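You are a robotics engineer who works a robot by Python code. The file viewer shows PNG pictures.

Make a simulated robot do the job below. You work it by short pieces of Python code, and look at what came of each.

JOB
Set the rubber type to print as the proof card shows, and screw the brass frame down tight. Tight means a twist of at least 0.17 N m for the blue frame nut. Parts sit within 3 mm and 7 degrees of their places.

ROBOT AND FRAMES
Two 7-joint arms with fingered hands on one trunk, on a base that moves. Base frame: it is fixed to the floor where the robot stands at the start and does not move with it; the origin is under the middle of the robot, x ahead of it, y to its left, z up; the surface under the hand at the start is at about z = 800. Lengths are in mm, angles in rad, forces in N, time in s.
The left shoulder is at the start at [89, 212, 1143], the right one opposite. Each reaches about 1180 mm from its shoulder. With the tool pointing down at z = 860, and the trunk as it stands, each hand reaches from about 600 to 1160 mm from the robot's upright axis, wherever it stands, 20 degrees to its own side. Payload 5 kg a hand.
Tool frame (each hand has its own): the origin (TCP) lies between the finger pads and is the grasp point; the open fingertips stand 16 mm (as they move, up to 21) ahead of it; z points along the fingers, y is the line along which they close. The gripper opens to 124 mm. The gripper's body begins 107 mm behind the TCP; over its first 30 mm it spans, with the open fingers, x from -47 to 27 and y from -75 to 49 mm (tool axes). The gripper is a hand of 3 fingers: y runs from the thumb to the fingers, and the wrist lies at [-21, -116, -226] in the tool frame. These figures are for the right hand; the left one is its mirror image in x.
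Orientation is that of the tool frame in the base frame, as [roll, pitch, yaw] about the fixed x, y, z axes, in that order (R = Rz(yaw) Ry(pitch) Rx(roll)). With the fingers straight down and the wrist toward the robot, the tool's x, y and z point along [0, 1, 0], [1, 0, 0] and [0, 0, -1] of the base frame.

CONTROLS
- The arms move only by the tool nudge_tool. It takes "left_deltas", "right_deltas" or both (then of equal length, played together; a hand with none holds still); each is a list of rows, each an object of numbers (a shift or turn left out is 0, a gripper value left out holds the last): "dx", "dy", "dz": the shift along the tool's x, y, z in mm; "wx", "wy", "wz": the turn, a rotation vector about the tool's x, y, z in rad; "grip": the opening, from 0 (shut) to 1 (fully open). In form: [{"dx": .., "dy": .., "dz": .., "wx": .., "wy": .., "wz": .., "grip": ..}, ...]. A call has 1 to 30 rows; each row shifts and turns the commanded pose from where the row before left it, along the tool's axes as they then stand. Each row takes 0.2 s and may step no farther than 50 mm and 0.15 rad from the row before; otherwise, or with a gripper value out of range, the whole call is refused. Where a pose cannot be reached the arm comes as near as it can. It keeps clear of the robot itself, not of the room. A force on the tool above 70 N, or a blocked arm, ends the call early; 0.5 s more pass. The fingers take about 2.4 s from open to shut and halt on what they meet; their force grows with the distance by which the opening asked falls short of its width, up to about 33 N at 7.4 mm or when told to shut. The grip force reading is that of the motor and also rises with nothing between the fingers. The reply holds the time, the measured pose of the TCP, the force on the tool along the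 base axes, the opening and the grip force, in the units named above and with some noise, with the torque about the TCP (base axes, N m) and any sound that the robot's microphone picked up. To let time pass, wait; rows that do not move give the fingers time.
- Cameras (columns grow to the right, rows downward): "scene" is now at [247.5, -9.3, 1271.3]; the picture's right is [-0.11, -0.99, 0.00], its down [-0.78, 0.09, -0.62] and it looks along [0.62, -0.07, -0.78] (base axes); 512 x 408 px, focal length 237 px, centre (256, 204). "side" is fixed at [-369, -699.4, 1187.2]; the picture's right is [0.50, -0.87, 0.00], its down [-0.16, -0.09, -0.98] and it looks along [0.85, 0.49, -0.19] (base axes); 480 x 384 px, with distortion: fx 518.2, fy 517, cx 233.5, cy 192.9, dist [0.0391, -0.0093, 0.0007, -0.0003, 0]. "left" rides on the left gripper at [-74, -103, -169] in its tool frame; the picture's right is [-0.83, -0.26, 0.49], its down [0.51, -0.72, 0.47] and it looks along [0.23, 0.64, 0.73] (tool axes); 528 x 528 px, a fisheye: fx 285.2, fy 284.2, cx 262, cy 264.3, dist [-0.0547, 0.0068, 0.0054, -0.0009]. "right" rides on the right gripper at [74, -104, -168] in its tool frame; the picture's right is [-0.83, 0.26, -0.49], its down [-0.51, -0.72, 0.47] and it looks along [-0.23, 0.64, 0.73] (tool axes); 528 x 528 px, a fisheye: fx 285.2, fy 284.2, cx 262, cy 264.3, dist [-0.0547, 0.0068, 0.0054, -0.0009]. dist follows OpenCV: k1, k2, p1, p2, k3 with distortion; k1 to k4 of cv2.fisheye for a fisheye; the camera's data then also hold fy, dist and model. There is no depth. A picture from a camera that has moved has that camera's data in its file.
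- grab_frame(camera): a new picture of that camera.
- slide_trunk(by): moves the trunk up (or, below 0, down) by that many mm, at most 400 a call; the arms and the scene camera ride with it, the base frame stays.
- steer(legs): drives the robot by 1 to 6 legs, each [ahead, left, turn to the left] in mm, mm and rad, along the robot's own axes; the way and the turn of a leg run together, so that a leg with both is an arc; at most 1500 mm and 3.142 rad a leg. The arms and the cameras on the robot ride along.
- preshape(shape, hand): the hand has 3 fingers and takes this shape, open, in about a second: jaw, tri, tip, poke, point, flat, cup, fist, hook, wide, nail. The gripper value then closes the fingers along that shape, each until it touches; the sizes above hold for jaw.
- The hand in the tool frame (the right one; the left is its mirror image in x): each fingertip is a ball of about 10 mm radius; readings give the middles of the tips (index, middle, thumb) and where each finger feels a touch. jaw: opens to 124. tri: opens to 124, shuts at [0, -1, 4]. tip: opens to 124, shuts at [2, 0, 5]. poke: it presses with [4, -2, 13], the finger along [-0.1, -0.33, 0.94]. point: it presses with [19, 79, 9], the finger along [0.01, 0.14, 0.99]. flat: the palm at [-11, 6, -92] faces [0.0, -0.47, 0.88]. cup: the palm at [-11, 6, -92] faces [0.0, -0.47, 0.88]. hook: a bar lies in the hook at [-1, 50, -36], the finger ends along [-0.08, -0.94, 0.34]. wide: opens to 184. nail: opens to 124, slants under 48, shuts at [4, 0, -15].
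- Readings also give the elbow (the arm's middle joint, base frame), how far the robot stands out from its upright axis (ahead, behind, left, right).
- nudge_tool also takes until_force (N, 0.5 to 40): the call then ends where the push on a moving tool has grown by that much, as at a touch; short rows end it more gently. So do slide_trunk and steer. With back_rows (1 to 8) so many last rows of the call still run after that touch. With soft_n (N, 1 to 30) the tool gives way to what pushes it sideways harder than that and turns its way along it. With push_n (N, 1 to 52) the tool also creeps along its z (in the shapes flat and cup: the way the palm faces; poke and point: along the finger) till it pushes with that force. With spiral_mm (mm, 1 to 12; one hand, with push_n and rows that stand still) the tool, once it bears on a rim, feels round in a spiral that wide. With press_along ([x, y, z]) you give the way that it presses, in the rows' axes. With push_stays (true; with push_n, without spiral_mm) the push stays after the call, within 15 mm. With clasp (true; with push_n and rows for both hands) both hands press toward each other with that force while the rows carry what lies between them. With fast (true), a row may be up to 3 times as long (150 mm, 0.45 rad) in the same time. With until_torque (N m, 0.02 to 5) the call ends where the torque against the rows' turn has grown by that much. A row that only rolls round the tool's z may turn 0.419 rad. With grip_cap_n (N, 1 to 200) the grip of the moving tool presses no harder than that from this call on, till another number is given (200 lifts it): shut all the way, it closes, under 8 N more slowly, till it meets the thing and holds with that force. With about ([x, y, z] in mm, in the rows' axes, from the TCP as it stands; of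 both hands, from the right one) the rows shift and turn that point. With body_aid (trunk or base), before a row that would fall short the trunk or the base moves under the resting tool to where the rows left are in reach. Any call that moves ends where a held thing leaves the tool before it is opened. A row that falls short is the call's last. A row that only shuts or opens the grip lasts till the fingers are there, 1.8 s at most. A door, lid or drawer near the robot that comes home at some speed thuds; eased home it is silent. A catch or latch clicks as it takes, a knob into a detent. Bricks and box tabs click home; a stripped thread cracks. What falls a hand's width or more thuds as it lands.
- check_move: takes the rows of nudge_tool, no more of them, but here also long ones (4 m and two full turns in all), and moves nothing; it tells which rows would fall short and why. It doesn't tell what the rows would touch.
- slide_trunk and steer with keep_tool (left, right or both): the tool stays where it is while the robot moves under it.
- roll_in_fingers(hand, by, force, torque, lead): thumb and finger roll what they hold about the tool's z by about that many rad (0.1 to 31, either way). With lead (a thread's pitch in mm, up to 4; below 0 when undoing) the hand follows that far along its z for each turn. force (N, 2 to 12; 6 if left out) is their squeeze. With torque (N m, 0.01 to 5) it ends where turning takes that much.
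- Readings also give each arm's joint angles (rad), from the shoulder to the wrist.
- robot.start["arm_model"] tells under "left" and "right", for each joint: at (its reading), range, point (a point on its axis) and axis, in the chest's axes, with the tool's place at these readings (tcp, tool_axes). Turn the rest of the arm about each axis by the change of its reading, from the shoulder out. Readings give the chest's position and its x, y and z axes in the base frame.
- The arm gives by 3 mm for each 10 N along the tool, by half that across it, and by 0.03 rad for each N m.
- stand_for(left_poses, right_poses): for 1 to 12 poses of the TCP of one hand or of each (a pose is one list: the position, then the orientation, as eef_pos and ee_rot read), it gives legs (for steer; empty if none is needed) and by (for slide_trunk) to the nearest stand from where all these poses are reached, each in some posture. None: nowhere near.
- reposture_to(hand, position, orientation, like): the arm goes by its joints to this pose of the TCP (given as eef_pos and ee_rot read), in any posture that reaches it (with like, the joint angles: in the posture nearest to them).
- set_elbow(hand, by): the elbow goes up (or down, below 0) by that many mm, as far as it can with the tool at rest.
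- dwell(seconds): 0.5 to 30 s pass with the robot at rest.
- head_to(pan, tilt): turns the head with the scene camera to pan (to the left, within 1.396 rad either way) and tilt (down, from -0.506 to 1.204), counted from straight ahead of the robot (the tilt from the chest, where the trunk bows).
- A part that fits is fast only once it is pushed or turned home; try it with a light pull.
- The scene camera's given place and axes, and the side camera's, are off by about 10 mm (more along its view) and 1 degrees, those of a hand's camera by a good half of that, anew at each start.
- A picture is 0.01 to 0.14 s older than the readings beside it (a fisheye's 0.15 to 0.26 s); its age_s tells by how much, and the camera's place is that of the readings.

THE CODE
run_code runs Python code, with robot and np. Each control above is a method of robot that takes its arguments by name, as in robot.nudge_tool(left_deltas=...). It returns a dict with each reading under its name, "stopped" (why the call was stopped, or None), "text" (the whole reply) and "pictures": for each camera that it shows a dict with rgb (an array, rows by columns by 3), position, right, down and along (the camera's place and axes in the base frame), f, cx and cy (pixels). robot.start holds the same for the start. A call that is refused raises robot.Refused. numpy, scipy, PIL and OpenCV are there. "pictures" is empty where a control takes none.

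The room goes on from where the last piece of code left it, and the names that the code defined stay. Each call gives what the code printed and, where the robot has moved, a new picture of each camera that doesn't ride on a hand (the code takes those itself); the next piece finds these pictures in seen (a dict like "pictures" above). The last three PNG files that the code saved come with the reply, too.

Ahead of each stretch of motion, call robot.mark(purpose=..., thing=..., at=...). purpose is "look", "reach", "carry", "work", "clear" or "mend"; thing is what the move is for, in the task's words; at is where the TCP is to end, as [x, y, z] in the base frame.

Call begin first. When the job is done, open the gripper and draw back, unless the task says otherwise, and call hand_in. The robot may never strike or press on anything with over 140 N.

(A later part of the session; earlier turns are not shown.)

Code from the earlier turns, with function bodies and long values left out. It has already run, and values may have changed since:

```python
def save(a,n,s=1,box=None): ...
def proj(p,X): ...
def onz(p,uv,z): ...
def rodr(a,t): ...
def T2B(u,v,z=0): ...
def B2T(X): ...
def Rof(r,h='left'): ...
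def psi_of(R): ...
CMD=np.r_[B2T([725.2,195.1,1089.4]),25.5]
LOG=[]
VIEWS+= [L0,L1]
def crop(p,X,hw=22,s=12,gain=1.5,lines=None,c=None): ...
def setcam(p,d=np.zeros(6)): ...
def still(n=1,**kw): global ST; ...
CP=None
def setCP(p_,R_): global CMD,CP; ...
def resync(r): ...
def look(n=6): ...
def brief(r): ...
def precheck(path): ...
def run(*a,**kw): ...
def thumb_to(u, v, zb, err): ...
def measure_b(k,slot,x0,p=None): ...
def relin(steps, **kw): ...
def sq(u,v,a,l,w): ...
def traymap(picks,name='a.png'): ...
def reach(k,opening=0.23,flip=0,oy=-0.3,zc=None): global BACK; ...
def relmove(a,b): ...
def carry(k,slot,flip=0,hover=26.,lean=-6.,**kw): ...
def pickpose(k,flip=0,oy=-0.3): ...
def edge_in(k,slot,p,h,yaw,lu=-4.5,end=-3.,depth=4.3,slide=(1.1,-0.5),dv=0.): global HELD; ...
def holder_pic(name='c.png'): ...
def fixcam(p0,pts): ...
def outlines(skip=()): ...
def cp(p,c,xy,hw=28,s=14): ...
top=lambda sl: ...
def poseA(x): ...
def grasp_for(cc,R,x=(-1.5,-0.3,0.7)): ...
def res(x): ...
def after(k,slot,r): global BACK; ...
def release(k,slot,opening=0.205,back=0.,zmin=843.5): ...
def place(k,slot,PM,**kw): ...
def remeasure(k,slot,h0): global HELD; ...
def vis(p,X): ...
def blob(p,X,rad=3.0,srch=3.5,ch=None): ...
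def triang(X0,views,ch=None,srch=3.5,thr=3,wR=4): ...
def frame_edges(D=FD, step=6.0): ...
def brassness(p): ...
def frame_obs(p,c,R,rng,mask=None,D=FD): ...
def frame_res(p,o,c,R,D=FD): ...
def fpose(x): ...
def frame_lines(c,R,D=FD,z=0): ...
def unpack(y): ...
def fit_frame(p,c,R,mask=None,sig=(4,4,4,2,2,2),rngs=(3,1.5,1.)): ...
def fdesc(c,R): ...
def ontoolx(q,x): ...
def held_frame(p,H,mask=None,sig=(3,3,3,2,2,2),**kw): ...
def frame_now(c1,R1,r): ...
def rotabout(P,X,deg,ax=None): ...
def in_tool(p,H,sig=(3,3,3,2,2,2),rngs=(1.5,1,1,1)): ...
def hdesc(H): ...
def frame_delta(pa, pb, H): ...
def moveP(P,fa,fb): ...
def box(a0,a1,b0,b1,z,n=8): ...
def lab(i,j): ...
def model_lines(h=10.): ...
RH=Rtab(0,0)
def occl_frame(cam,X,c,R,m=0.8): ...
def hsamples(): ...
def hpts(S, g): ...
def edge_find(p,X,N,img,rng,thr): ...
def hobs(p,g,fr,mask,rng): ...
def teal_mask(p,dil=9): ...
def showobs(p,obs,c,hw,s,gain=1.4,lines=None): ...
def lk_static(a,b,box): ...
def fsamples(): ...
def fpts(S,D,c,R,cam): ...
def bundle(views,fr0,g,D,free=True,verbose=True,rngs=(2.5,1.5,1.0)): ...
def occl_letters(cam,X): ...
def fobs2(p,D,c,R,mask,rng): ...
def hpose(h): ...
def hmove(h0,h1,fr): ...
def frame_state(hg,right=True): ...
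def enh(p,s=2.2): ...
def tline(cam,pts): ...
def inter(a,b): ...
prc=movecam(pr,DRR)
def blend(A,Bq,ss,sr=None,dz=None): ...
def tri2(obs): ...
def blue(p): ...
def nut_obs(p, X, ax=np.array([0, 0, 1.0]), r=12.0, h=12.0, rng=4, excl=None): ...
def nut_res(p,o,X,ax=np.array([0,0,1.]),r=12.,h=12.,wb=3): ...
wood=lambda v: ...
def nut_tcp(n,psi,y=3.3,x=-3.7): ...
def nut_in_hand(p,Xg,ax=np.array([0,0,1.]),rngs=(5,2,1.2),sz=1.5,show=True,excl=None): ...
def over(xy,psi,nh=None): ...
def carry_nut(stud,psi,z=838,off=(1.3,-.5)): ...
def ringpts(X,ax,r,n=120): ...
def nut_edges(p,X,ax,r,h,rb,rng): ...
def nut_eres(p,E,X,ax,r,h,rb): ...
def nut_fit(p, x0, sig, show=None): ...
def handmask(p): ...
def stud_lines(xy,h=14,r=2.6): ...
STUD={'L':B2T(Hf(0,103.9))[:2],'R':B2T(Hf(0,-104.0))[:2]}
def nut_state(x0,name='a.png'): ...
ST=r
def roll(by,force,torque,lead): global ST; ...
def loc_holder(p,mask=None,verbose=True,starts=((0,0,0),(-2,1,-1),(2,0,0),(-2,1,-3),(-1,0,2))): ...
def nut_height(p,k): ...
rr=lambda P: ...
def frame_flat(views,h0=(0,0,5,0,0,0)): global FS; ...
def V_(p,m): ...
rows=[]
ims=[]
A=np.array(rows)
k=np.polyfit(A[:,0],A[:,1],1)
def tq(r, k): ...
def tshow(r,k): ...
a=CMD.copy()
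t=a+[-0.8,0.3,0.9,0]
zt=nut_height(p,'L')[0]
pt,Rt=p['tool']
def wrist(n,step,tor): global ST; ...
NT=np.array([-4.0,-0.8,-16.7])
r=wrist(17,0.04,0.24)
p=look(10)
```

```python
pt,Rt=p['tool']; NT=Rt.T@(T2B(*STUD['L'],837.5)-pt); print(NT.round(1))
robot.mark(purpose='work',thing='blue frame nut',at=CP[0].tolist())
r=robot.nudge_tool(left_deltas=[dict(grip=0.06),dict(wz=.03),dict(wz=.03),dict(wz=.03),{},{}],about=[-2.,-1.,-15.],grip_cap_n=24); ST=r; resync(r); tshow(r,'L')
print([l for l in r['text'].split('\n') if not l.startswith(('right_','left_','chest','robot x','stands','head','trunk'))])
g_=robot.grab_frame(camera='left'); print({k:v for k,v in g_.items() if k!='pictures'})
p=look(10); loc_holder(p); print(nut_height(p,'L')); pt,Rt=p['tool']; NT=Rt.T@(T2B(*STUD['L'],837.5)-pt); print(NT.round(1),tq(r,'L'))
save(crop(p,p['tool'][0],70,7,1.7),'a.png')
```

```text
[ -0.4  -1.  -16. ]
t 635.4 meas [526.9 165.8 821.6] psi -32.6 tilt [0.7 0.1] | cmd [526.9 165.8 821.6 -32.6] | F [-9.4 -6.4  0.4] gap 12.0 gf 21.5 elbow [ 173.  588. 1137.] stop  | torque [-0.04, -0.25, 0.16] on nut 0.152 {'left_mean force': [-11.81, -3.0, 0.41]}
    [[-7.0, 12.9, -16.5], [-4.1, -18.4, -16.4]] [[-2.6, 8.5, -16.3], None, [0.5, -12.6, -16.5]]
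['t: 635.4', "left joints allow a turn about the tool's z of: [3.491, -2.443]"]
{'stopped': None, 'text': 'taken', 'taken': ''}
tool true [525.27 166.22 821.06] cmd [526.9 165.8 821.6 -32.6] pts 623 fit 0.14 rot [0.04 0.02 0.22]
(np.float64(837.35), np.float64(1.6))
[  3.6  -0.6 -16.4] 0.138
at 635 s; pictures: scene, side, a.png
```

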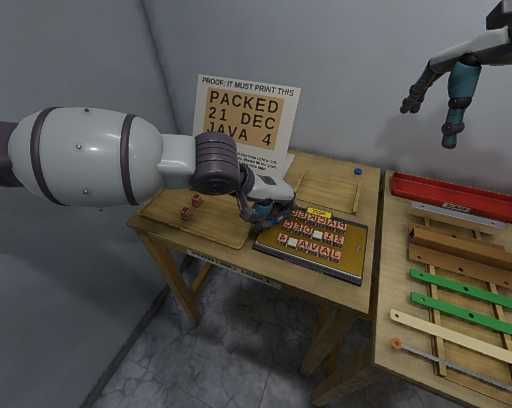

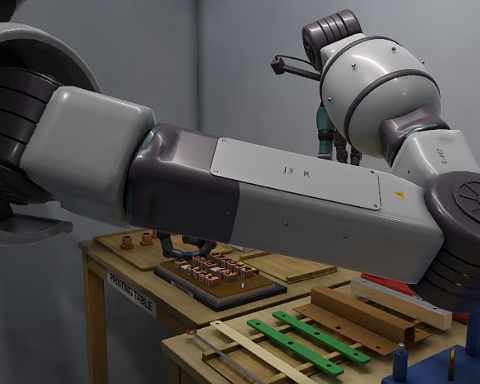

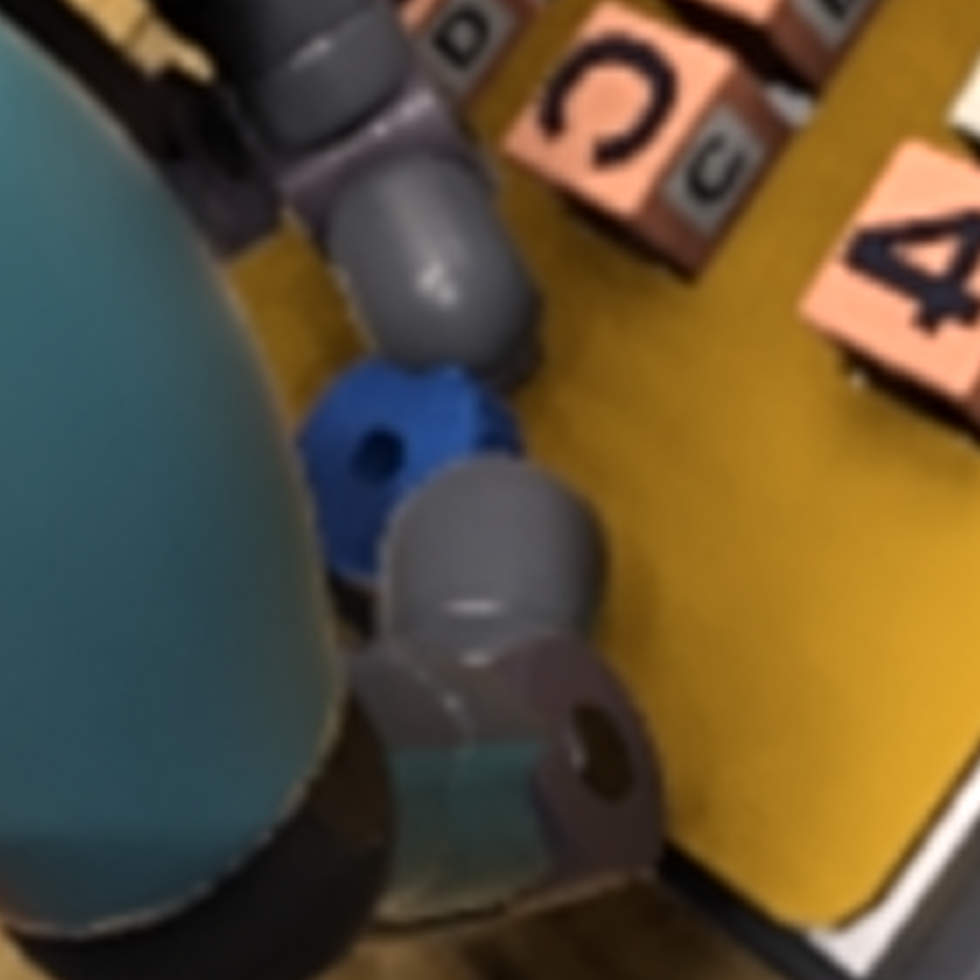

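```python
setCP(T2B(527.8,166.8,821.9),rodr(np.array([0,0,1.]),np.radians(.3))@CP[1])
a=CMD.copy(); t=over(STUD['L'],14,(-4.8,-0.8))+[0.6,0]; g=np.r_[t,822.8,14.]
robot.mark(purpose='work',thing='blue frame nut',at=T2B(*g[:3]).tolist())
path=[CP,a]
for s in(.06,.2,.37,.55,.72,.88,.97,1):
    ps=a[3]+(g[3]-a[3])*s; nh=np.array([2.,-.8])+(np.array([-4.8,-.8])-[2,-.8])*min(1,s*2.5)
    path.append(np.r_[over(STUD['L'],ps,nh)+[.6,0],a[2]+(g[2]-a[2])*s,ps])
r=run(path,{0:0.255},tail=[])
p=look(10); loc_holder(p); print(nut_height(p,'L')); pt,Rt=p['tool']; NT=Rt.T@(T2B(*STUD['L'],837.5)-pt); print(NT.round(1),r['left_fingertips'][::2],r.get('left_touch'))
save(crop(p,p['tool'][0],70,7,1.7),'a.png')
```

```text
t 638.2 meas [528.  177.2 823. ] psi 13.5 tilt [-0.4  0. ] | cmd [526.7 174.4 822.8  14. ] | F [-1.   0.6  0.3] gap 32.9 gf 0.1 elbow [ 214.  561. 1110.] stop  {}
tool true [526.49 177.52 822.08] cmd [526.7 174.4 822.8  13.6] pts 588 fit 0.22 rot [-0.06 -0.17 -0.29]
(np.float64(837.55), np.float64(0.55))
[ -7.8  -1.9 -15.4] [[-3.9, 25.7, -13.4], [-3.4, -27.2, -15.3]] None
at 638 s; pictures: scene, side, a.png
```

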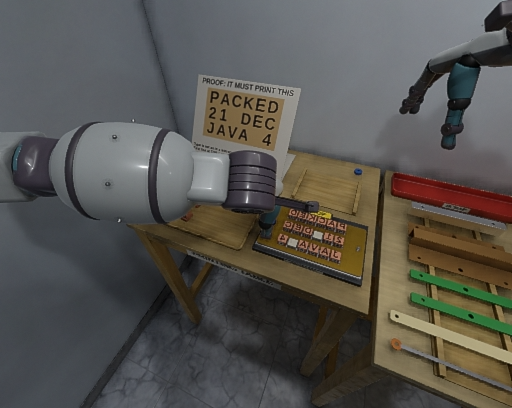

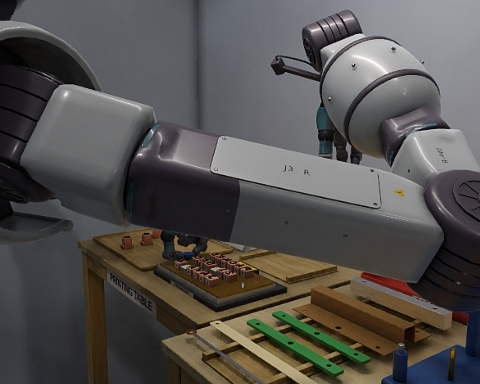

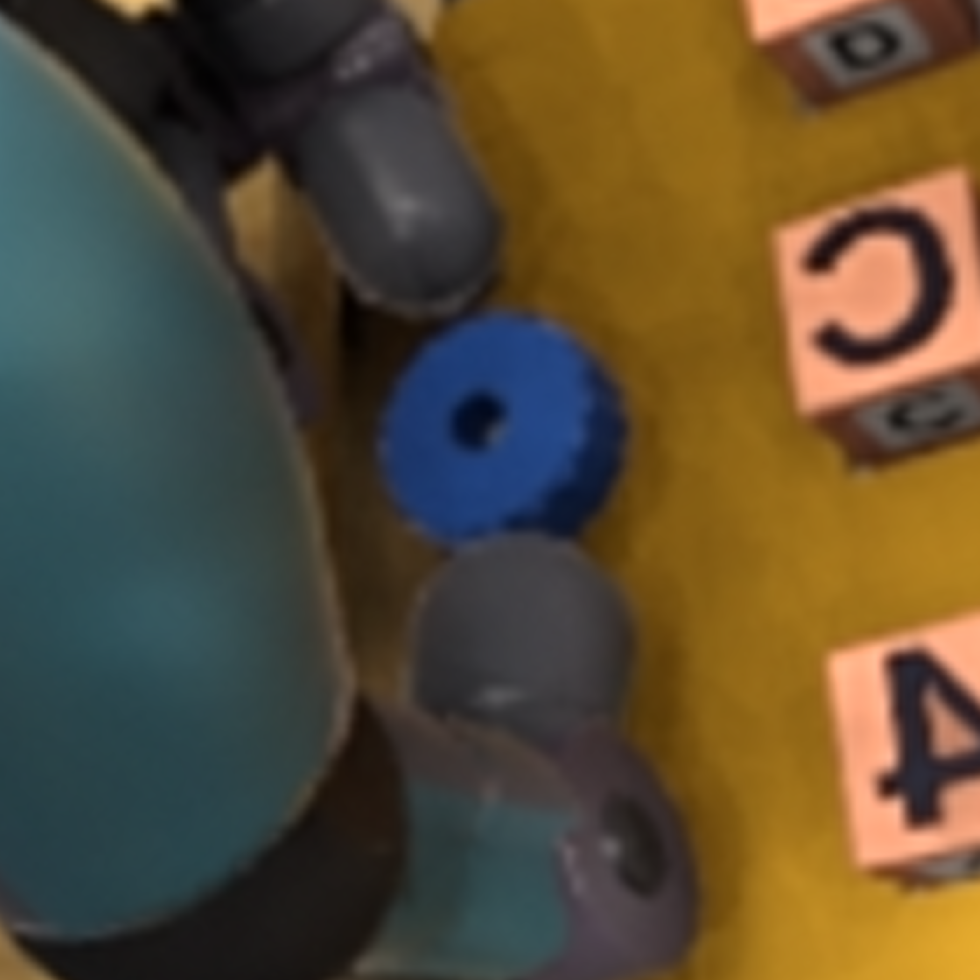

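```python
robot.mark(purpose='work',thing='blue frame nut',at=(CP[0]+CP[1]@[-3,-1,1.2]).tolist())
p0,R0=CP
r=run([CP,(p0+R0@[-1.8,-.6,.7],R0),(p0+R0@[-3.0,-1.0,1.2],R0)],None,tail=[{},dict(grip=0.07),{}],grip_cap_n=22,quiet=True); tshow(r,'L')
p=look(10); loc_holder(p); print(nut_height(p,'L')); pt,Rt=p['tool']; NT=Rt.T@(T2B(*STUD['L'],837.5)-pt); print(NT.round(1),'F tool',(Rt.T@np.array(r['left_contact_force'])).round(1))
save(crop(p,p['tool'][0],70,7,1.7),'a.png')
```

```text
t 640.3 meas [527.2 175.  821.8] psi 13.5 tilt [-0.4  0. ] | cmd [527.1 174.4 821.8  13.5] | F [ 0.9 -0.  -0.3] gap 18.5 gf 9.8 elbow [ 214.  556. 1110.] stop  | torque [0.01, -0.02, -0.06] on nut -0.067 {'left_mean force': [-0.07, -0.1, 0.58]}
    [[-5.0, 16.6, -15.2], [-2.7, -22.2, -17.1]] [[-4.5, 11.3, -15.0], None, [-4.1, -13.7, -17.0]]
tool true [526.09 174.55 820.8 ] cmd [527.1 174.4 821.8  13.5] pts 605 fit 0.23 rot [-0.09 -0.11  0.02]
(np.float64(837.65), np.float64(0.94))
[ -5.   -0.9 -16.7] F tool [-0.2  0.9  0.3]
at 640 s; pictures: scene, side, a.png
```

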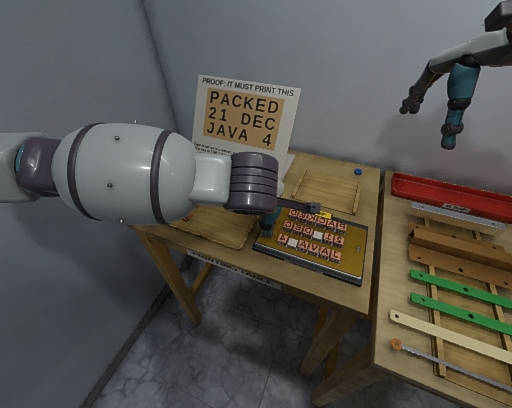

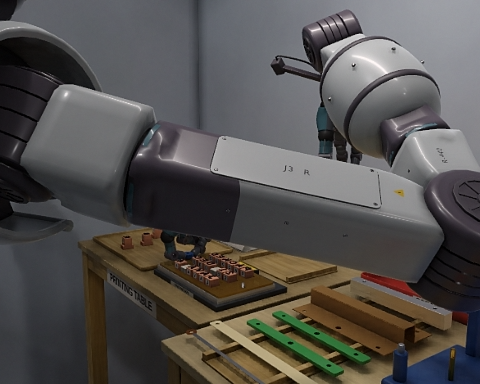

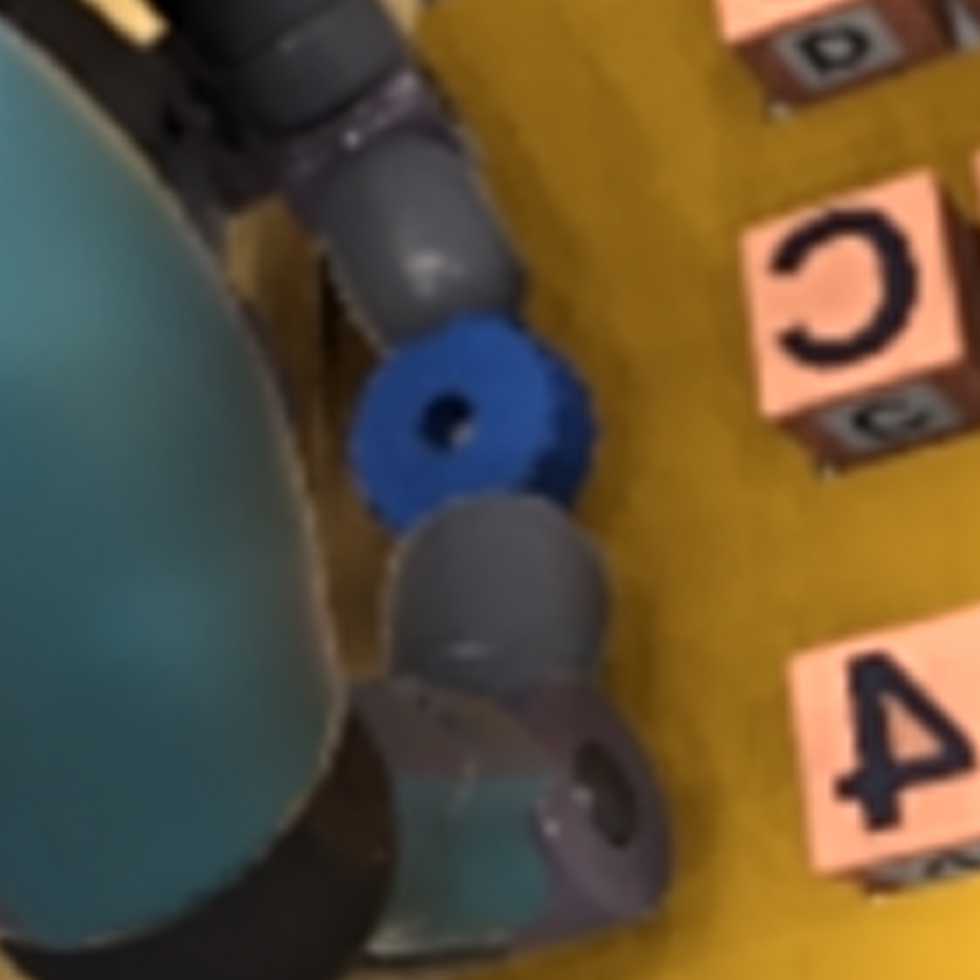

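```python
robot.mark(purpose='work',thing='blue frame nut',at=CP[0].tolist())
r=robot.nudge_tool(left_deltas=[{},{}]+[dict(wz=.05)]*13,about=[-5.,-1.,-15.],until_torque=0.28); ST=r; resync(r); tshow(r,'L'); print(r['stopped'])
print([l for l in r['text'].split('\n') if not l.startswith(('right_','left_','chest','robot x','stands','head','trunk'))])
p=look(10); loc_holder(p); print(nut_height(p,'L')); pt,Rt=p['tool']; NT=Rt.T@(T2B(*STUD['L'],837.5)-pt); print(NT.round(1),'F tool',(Rt.T@np.array(r['left_contact_force'])).round(1),tq(r,'L'))
save(crop(p,p['tool'][0],70,7,1.7),'a.png')
```

```text
t 644.5 meas [529.5 171.4 821.3] psi -23.3 tilt [-0.2  0.3] | cmd [529.5 171.4 821.3 -23.3] | F [-3.2 -5.5  0.7] gap 12.8 gf 18.2 elbow [ 179.  586. 1136.] stop  | torque [-0.02, -0.11, 0.21] on nut 0.208 {}
    [[-5.4, 13.8, -15.3], [-6.1, -18.4, -17.1]] [[-4.8, 8.7, -15.0], None, [-3.8, -13.9, -17.3]]
None
['t: 644.5', "left joints allow a turn about the tool's z of: [3.665, -2.269]"]
tool true [528.89 171.21 821.19] cmd [529.5 171.4 821.3 -23.3] pts 654 fit 0.16 rot [-0.22  0.08  1.28]
(np.float64(837.4), np.float64(1.18))
[ -2.5  -1.6 -16.3] F tool [-6.3 -0.9 -0.7] 0.202
at 644 s; pictures: scene, side, a.png
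```

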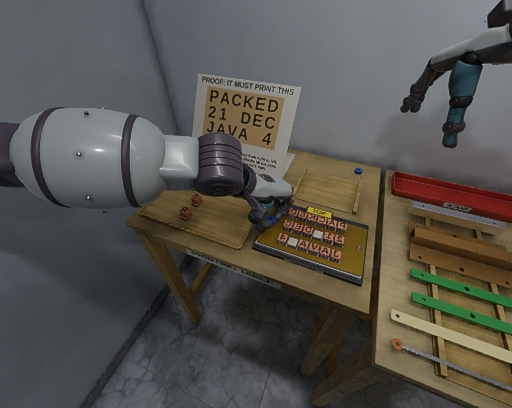

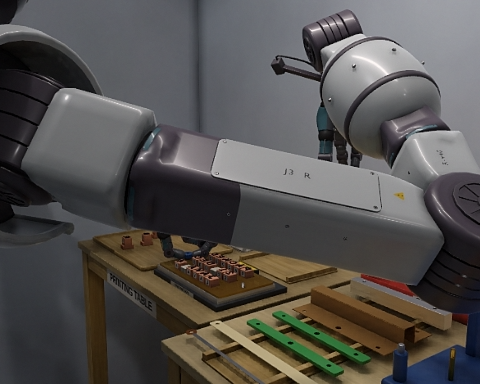

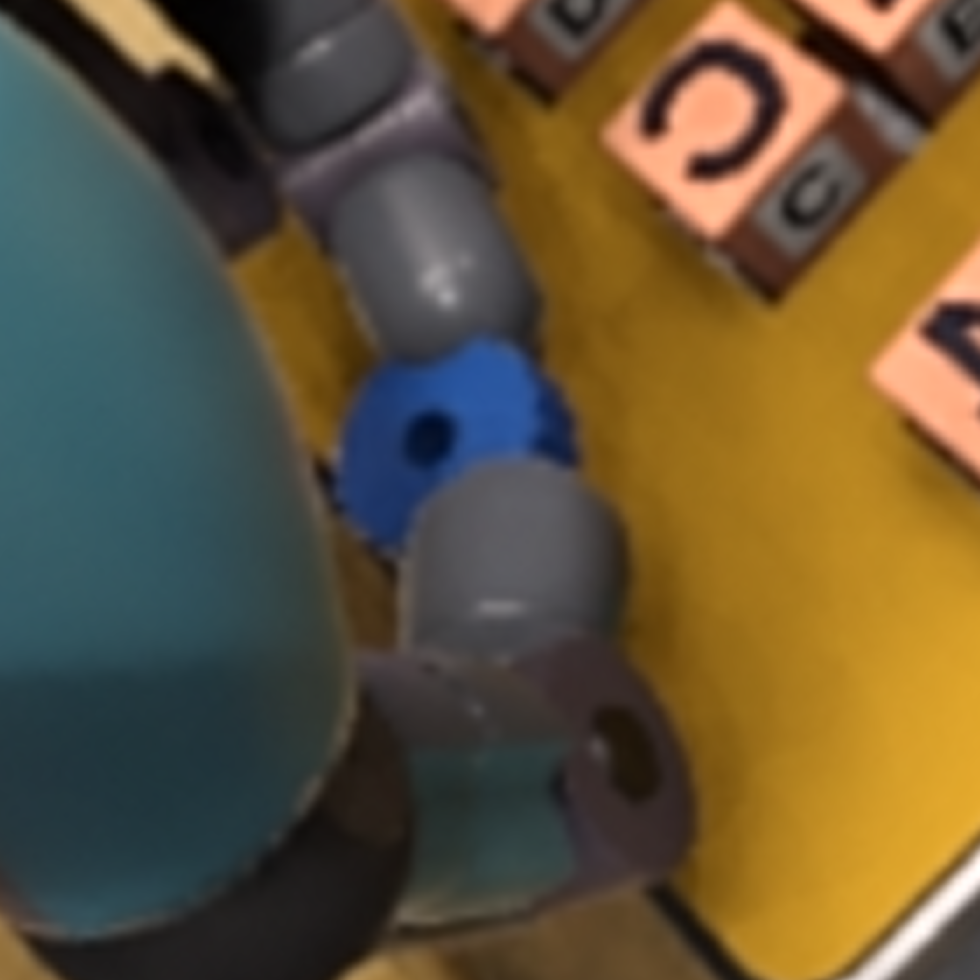

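```python
for i in range(4):
    r=still(1); print(r['t'],r['left_torque'],tq(r,'L'),B2T(r['left_contact_force']).round(1),r['left_finger_force'],r['right_torque'])
T_=np.array([l['left_torque'] for c_,l in LOG if 'left_torque' in l and l.get('left_finger_force',9)<0.3 and not l.get('left_touch')]); print('free-hand torque mean',T_.mean(0).round(3),'sd',T_.std(0).round(3),len(T_))
```

```text
644.7 [0.01, -0.1, 0.15] 0.14 [-2.  -5.3 -0.2] 18.1 [-0.07, 0.01, -0.02]
645.0 [0.05, -0.1, 0.15] 0.141 [-1.9 -5.  -0.5] 18.0 [-0.04, 0.0, 0.01]
645.3 [0.08, -0.09, 0.2] 0.194 [-2.2 -3.9  0.1] 18.4 [-0.02, -0.01, 0.0]
645.6 [0.05, -0.08, 0.22] 0.212 [-3.1 -5.1  0.6] 18.2 [-0.01, -0.01, -0.02]
free-hand torque mean [-0.001 -0.002 -0.005] sd [0.022 0.022 0.02 ] 59
at 646 s; pictures: scene, side
```

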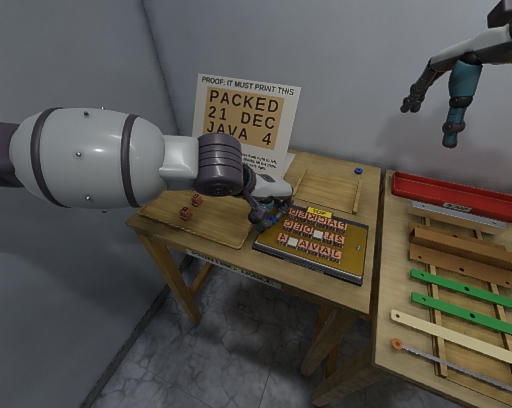

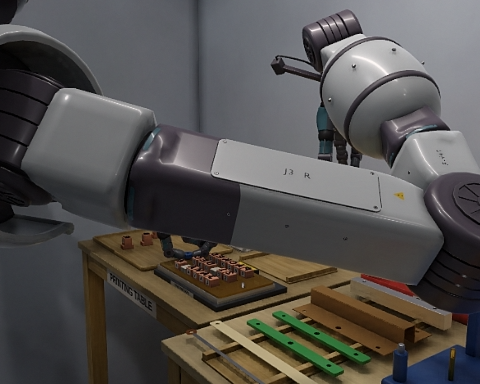

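```python
robot.mark(purpose='work',thing='blue frame nut',at=CP[0].tolist())
r=robot.nudge_tool(left_deltas=[dict(grip=0.,dx=0.8),dict(wz=.05,dx=.3),dict(wz=.06,dx=.3),dict(wz=.06)],about=[-3.5,-1.5,-15.],grip_cap_n=32); ST=r; GRIP=0.; resync(r); tshow(r,'L'); print(r['stopped'])
p=look(10); loc_holder(p); print(nut_height(p,'L')); pt,Rt=p['tool']; NT=Rt.T@(T2B(*STUD['L'],837.5)-pt); print(NT.round(1),'F tool',(Rt.T@np.array(r['left_contact_force'])).round(1),tq(r,'L'))
save(crop(p,p['tool'][0],70,7,1.7),'a.png')
```

```text
t 646.9 meas [527.8 166.3 822.7] psi -33.3 tilt [-0.1  0.5] | cmd [527.8 166.3 822.7 -33.3] | F [ -8.7 -15.9   0.4] gap 9.7 gf 31.7 elbow [ 177.  586. 1139.] stop  | torque [0.16, -0.26, 0.06] on nut 0.027 {}
    [[-6.0, 12.3, -14.8], [-6.6, -17.8, -16.5]] [[-2.6, 7.6, -15.5], None, [-2.0, -13.6, -17.3]]
None
tool true [527.17 166.87 821.38] cmd [527.8 166.3 822.7 -33.3] pts 636 fit 0.14 rot [0.1  0.04 0.29]
(np.float64(837.65), np.float64(1.37))
[  1.9  -2.1 -16.1] F tool [-18.1   1.3  -0.5] 0.024
at 647 s; pictures: scene, side, a.png
```

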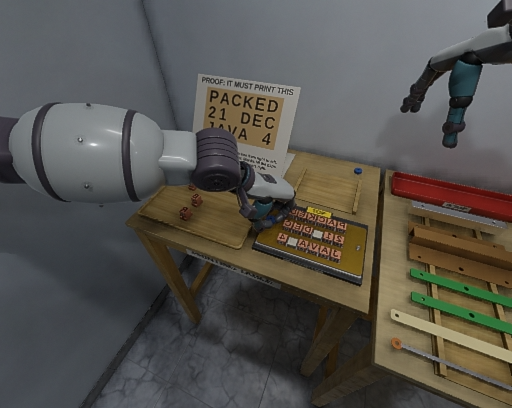

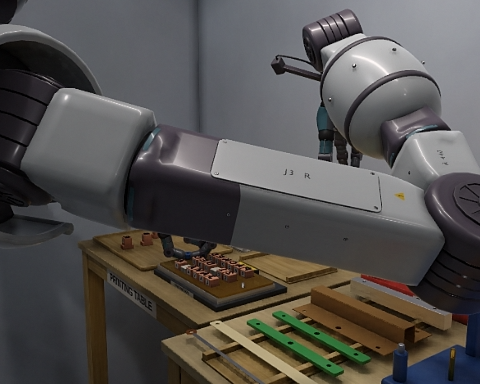

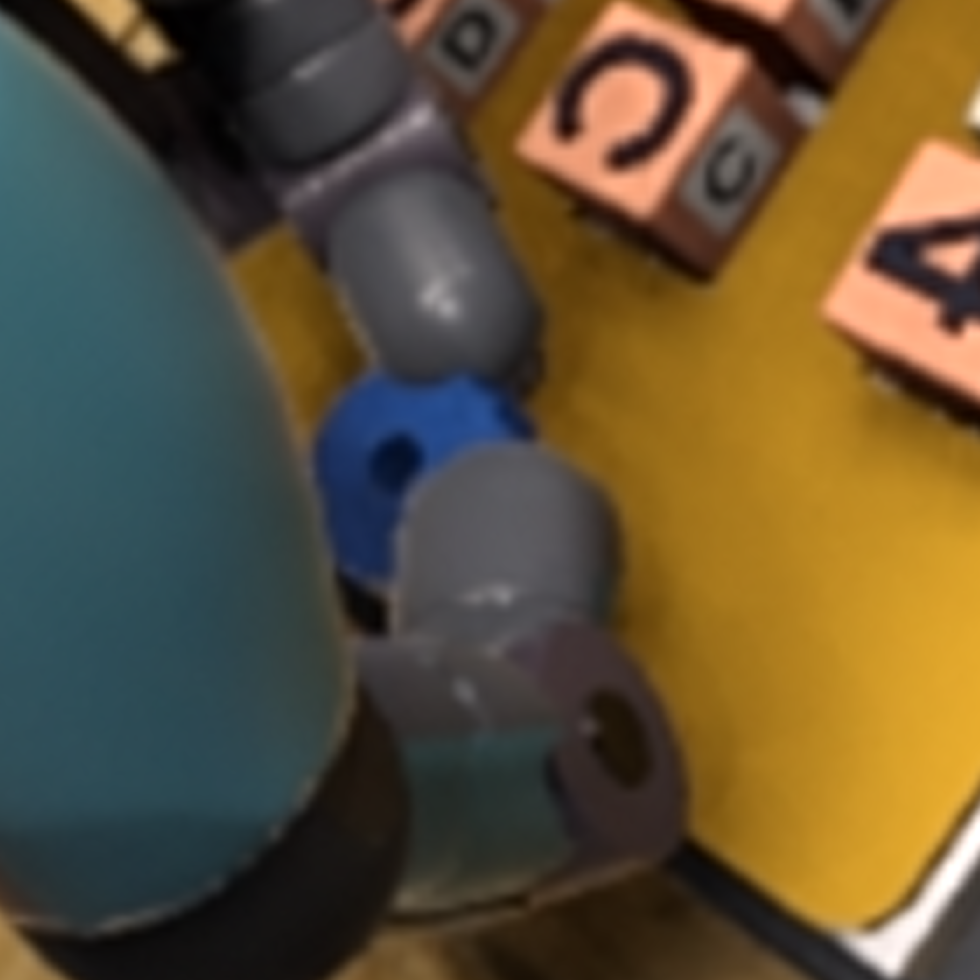

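```python
def recentre(k,psi,want=(-4.6,-0.9,-16.9),cmd_off=(0,0,0),g=0.255):
    # from the pose of the last picture to the nut centred at psi; cmd_off: command minus true pose now (table frame)
    pt,Rt=p['tool']; setCP(pt+RH@np.array(cmd_off,float),Rt); a=CMD.copy(); n0=(Rt.T@(T2B(*STUD[k],837.5)-pt)+Rt.T@RH@-np.array(cmd_off,float))[:2]
    zg=837.5+want[2]; n=max(int(np.ceil(abs(psi-a[3])/7.5)),2); ss=np.linspace(0,1,n+2)[1:]; ss=ss*ss*(3-2*ss)*.35+ss*.65
    path=[CP,a]+[np.r_[over(STUD[k],a[3]+(psi-a[3])*s,n0+(np.array(want[:2])-n0)*min(1,s*2)),a[2]+(zg-a[2])*s,a[3]+(psi-a[3])*s] for s in ss]
    robot.mark(purpose='work',thing='blue frame nut',at=T2B(*path[-1][:3]).tolist())
    return run(path,{0:g})
def see_nut(k):
    global p,NT
    p=look(10); loc_holder(p); pt,Rt=p['tool']; h=nut_height(p,k); NT=Rt.T@(T2B(*STUD[k],h[0])-pt); print('nut top',h,'in tool',NT.round(1),ST['left_fingertips'][::2],ST.get('left_touch'))
    save(crop(p,p['tool'][0],70,7,1.7),'a.png')
pt,Rt=p['tool']; off=RH.T@(Rt@[6.5,0,0]); print(off)
r=recentre('L',12,cmd_off=off); see_nut('L')
```

```text
[3.51204487 5.46935248 0.04152438]
t 649.4 meas [527.5 176.4 822.4] psi 11.6 tilt [-0.3 -0.6] | cmd [526.4 174.2 820.6  12. ] | F [0.5 0.1 2.5] gap 32.0 gf 0.0 elbow [ 208.  564. 1107.] stop  {'left_touch': [[-8.5, 20.0, -4.8], None, None]}
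tool true [526.15 177.35 822.01] cmd [526.4 174.2 820.6  12. ] pts 611 fit 0.23 rot [-0.26  0.03 -2.2 ]
nut top (np.float64(838.15), np.float64(0.54)) in tool [ -7.9  -1.  -16.1] [[-4.3, 25.4, -14.0], [-3.0, -27.2, -17.5]] [[-8.5, 20.0, -4.8], None, None]
at 649 s; pictures: scene, side, a.png
```

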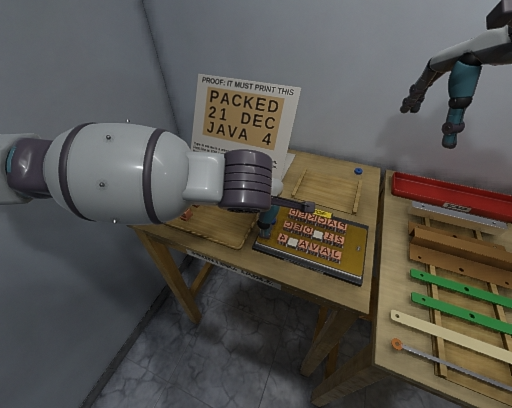

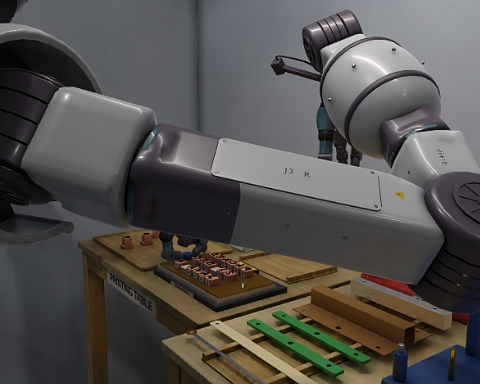

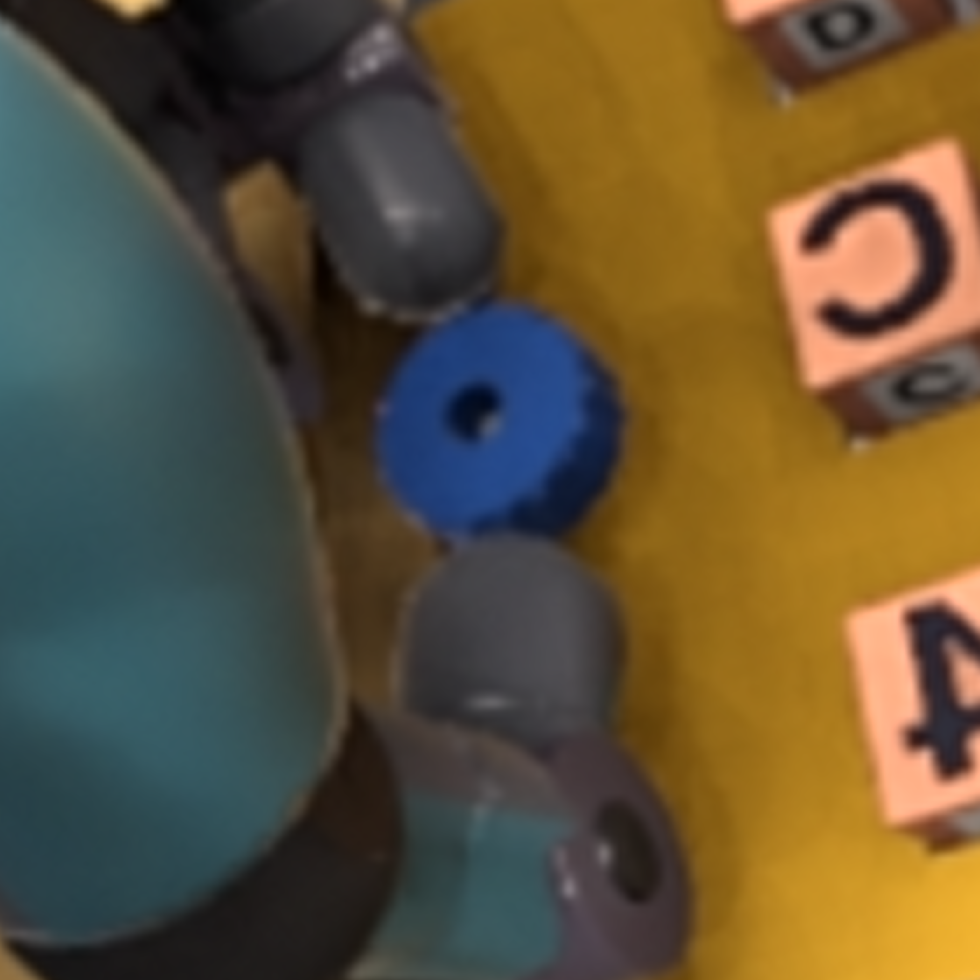

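```python
robot.mark(purpose='work',thing='blue frame nut',at=(CP[0]+CP[1]@[-1.5,0,-1]).tolist())
r=robot.nudge_tool(left_deltas=[dict(wz=.04,dx=-.7,dz=-.7),dict(wz=.04,dx=-.7,dz=-.5)],about=[-6.,-1.,-15.]); ST=r
Q=rodr(CP[1][:,2],.08); X=CP[0]+CP[1]@[-6,-1,-15]; setCP(X+Q@(CP[0]-X)+CP[1]@[-1.4,0,-1.2],Q@CP[1]); tshow(r,'L'); see_nut('L')
```

```text
t 650.1 meas [528.4 174.1 822.2] psi 7.0 tilt [-0.2 -0.4] | cmd [527.2 172.8 821.8   7.4] | F [-0.1 -0.2 -0.6] gap 32.4 gf 0.1 elbow [ 202.  571. 1110.] stop  | torque [-0.02, -0.02, -0.01] on nut -0.009 {}
    [[-4.0, 26.1, -15.8], [-3.0, -27.2, -17.5]] None
tool true [526.64 175.06 821.95] cmd [527.2 172.8 821.8   7.4] pts 613 fit 0.22 rot [-0.1   0.19  0.86]
nut top (np.float64(838.3), np.float64(0.59)) in tool [ -5.6  -1.  -16.3] [[-4.0, 26.1, -15.8], [-3.0, -27.2, -17.5]] None
at 650 s; pictures: scene, side, a.png
```

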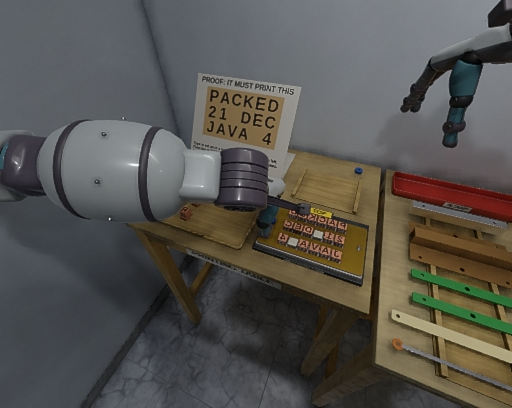

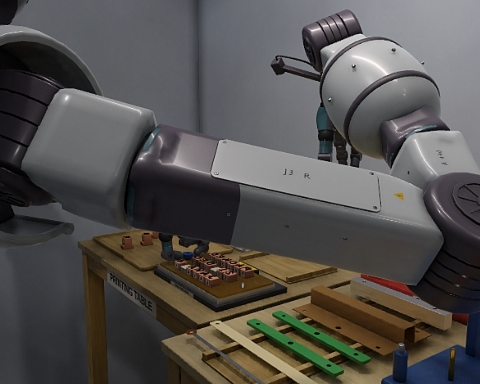

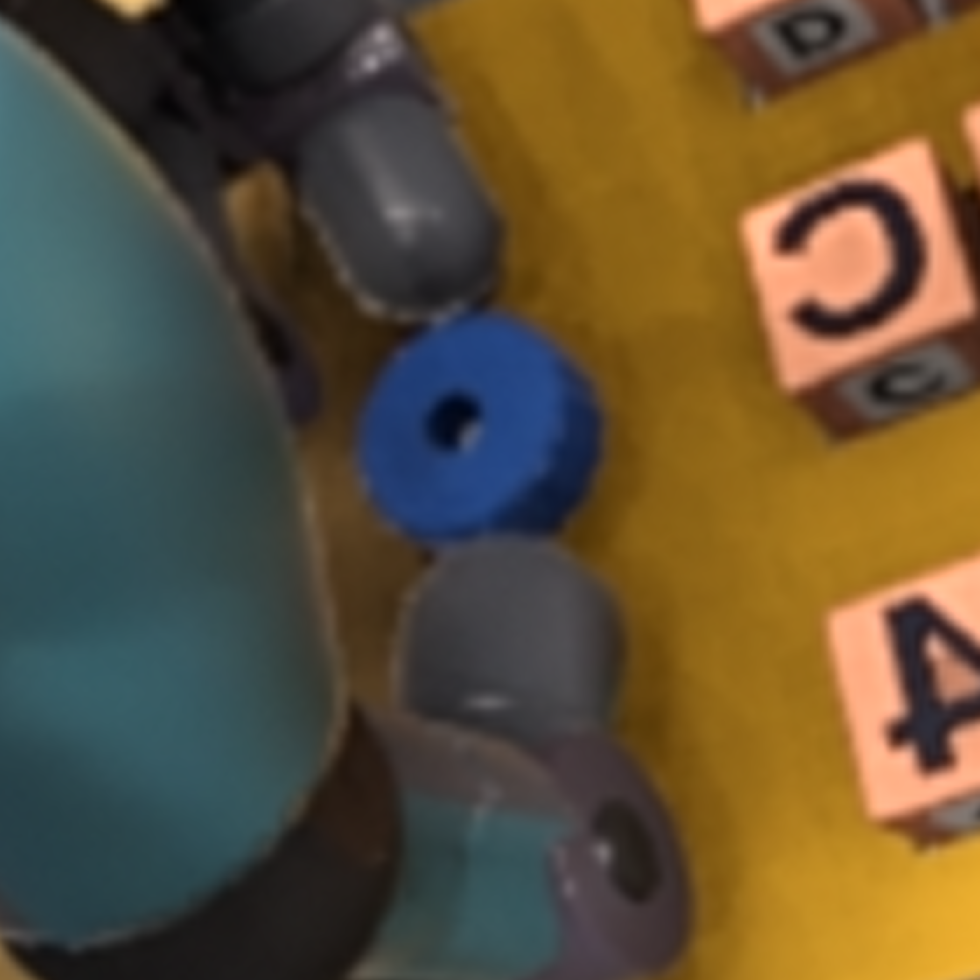

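```python
def step_turn(k,cap=26,goal=0.235,psi_min=-28,wz=0.09,ff=0.45,kx=0.3,close=True):
    global ST,GRIP
    robot.mark(purpose='work',thing='blue frame nut',at=CP[0].tolist())
    if close: r=robot.nudge_tool(left_deltas=[dict(grip=0.),{},{}],grip_cap_n=cap); ST=r; GRIP=0.
    r=ST; hist=[]
    while True:
        R=Rof(r); F=R.T@np.array(r['left_contact_force']); T=tq(r,k); hist.append(T); ps=psi_of(R); ps=(ps+180)%360-180
        print('t %.1f psi %.1f twist %.3f F tool %s gf %.1f gap %.1f tips x %s touch %s'%(r['t'],ps,T,F.round(1),r['left_finger_force'],r['left_finger_gap'],[t_[0] for t_ in r['left_fingertips'][::2]],[t_ for t_ in (r.get('left_touch') or [None]*3)[::2]]))
        if (len(hist)>2 and np.mean(hist[-2:])>=goal) or ps<psi_min or abs(F[0])>13 or r['stopped']: break
        dx=float(np.clip(ff-kx*F[0],-2,2)); dy=float(np.clip(0.1*F[1],-.6,.6)); w=wz if abs(F[0])<5 else wz/3
        r=robot.nudge_tool(left_deltas=[dict(wz=w,dx=dx,dy=dy)],about=[-4.5,-1.,-15.]); ST=r
    resync(r); return r
NT=np.array([-4.5,-1,-16.])
r=step_turn('L'); see_nut('L')
```

```text
t 651.9 psi 7.0 twist -0.016 F tool [ 0.2 -0.8  0. ] gf 25.9 gap 17.0 tips x [-4.8, -3.1] touch [[-5.1, 9.8, -15.2], [-3.4, -13.7, -17.1]]
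t 652.6 psi 2.1 twist 0.070 F tool [0.4 0.2 0.7] gf 26.0 gap 16.9 tips x [-4.9, -3.7] touch [[-4.5, 10.2, -14.5], [-3.3, -13.2, -17.2]]
t 653.2 psi -2.8 twist 0.147 F tool [-0.1  0.6  0.6] gf 25.9 gap 17.0 tips x [-4.9, -4.5] touch [[-6.1, 9.3, -15.3], [-3.6, -13.3, -17.6]]
t 653.8 psi -8.1 twist 0.263 F tool [-0.4 -0.7 -0.2] gf 26.2 gap 16.6 tips x [-4.9, -6.5] touch [[-6.3, 11.7, -15.2], [-4.8, -14.4, -17.0]]
t 654.4 psi -13.2 twist 0.291 F tool [-1.7  1.7  0. ] gf 26.0 gap 16.5 tips x [-4.9, -6.5] touch [[-5.6, 10.9, -15.2], [-4.6, -14.4, -16.2]]
tool true [528.74 176.33 821.45] cmd [529.4 175.5 821.4 -13.2] pts 640 fit 0.18 rot [0.28 0.28 2.32]
nut top (np.float64(837.8), np.float64(0.99)) in tool [ -7.2  -1.  -16.3] [[-4.9, 16.9, -14.6], [-6.5, -21.5, -16.8]] [[-5.6, 10.9, -15.2], None, [-4.6, -14.4, -16.2]]
at 654 s; pictures: scene, side, a.png
```

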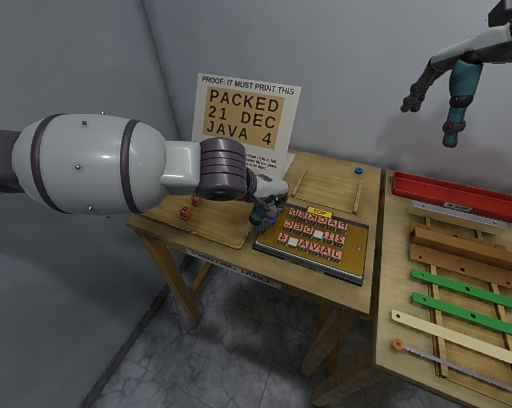

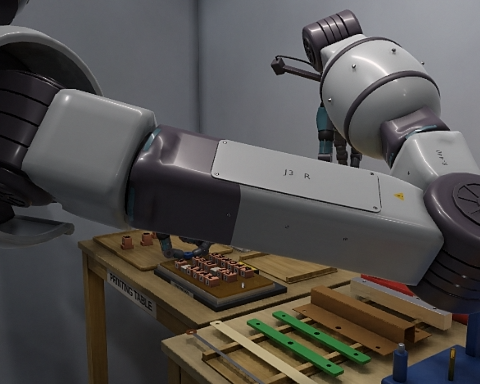

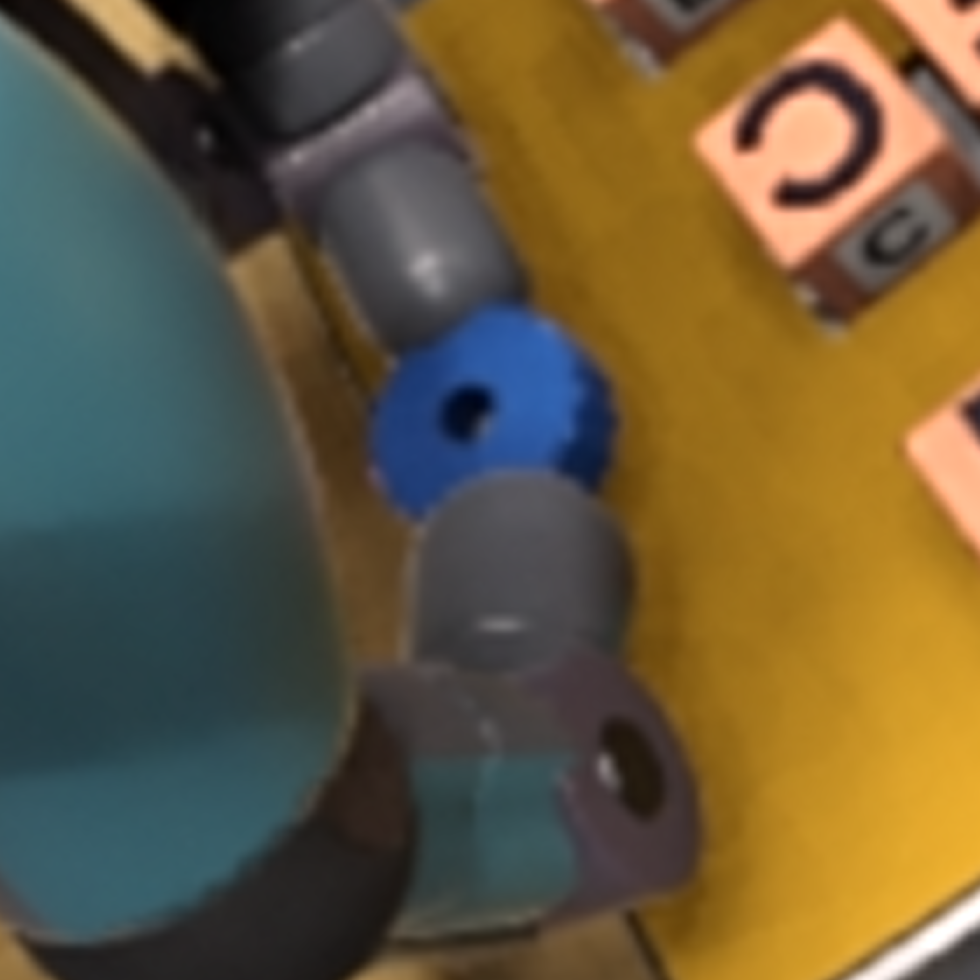

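```python
def sounds(r): return [l for l in r['text'].split('\n') if not l.startswith(('t:','right_','left_','chest','robot x','stands','head','trunk','left joints'))]
print(sounds(ST))
a=CMD.copy(); g=np.array([841.5,-7.6,820,-25.])
robot.mark(purpose='clear',thing='blue frame nut',at=T2B(a[0],a[1],a[2]+30).tolist())
r=run([CP,a,a+[0,0,3,0],a+[0,0,11,0],a+[1,-.5,22,0],a+[5,-3,31,-.2]],{0:0.325},quiet=True,grip_cap_n=5); print(sounds(r))
a=CMD.copy()
ss=[.025,.08,.17,.28,.39,.5,.61,.72,.82,.9,.96,.99,1,1]; zs=[857,860,860,860,860,859,857,854,849,843,836,829,823,820]
path=[CP]+[np.r_[a[:2]+(g[:2]-a[:2])*s,z,a[3]+(g[3]-a[3])*min(1,s*1.2)] for s,z in zip(ss,zs)]
precheck(path)
robot.mark(purpose='reach',thing='blue frame nut',at=T2B(*g[:3]).tolist())
r=run(path,None)
NR,NH=12.,9.5
p=look(8); setcam(p); X=nut_in_hand(p,T2B(841.7,-13.7,813.7),excl=wood,sz=.7)
holder_pic('b.png')
```

```text
[]
[]
t 659.0 meas [841.9  -9.8 820.8] psi -25.1 tilt [-0.   0.2] | cmd [841.5  -7.6 820.  -25. ] | F [ 0.3 -0.7 -0.3] gap 40.7 gf 0.1 elbow [ 381.  310. 1089.] stop  {}
nut top [845.3 -12.4 806.7] in tool [-1.9  4.8 13.7] 38 pts, fit 0.18
at 659 s; pictures: scene, side, a.png, b.png
```

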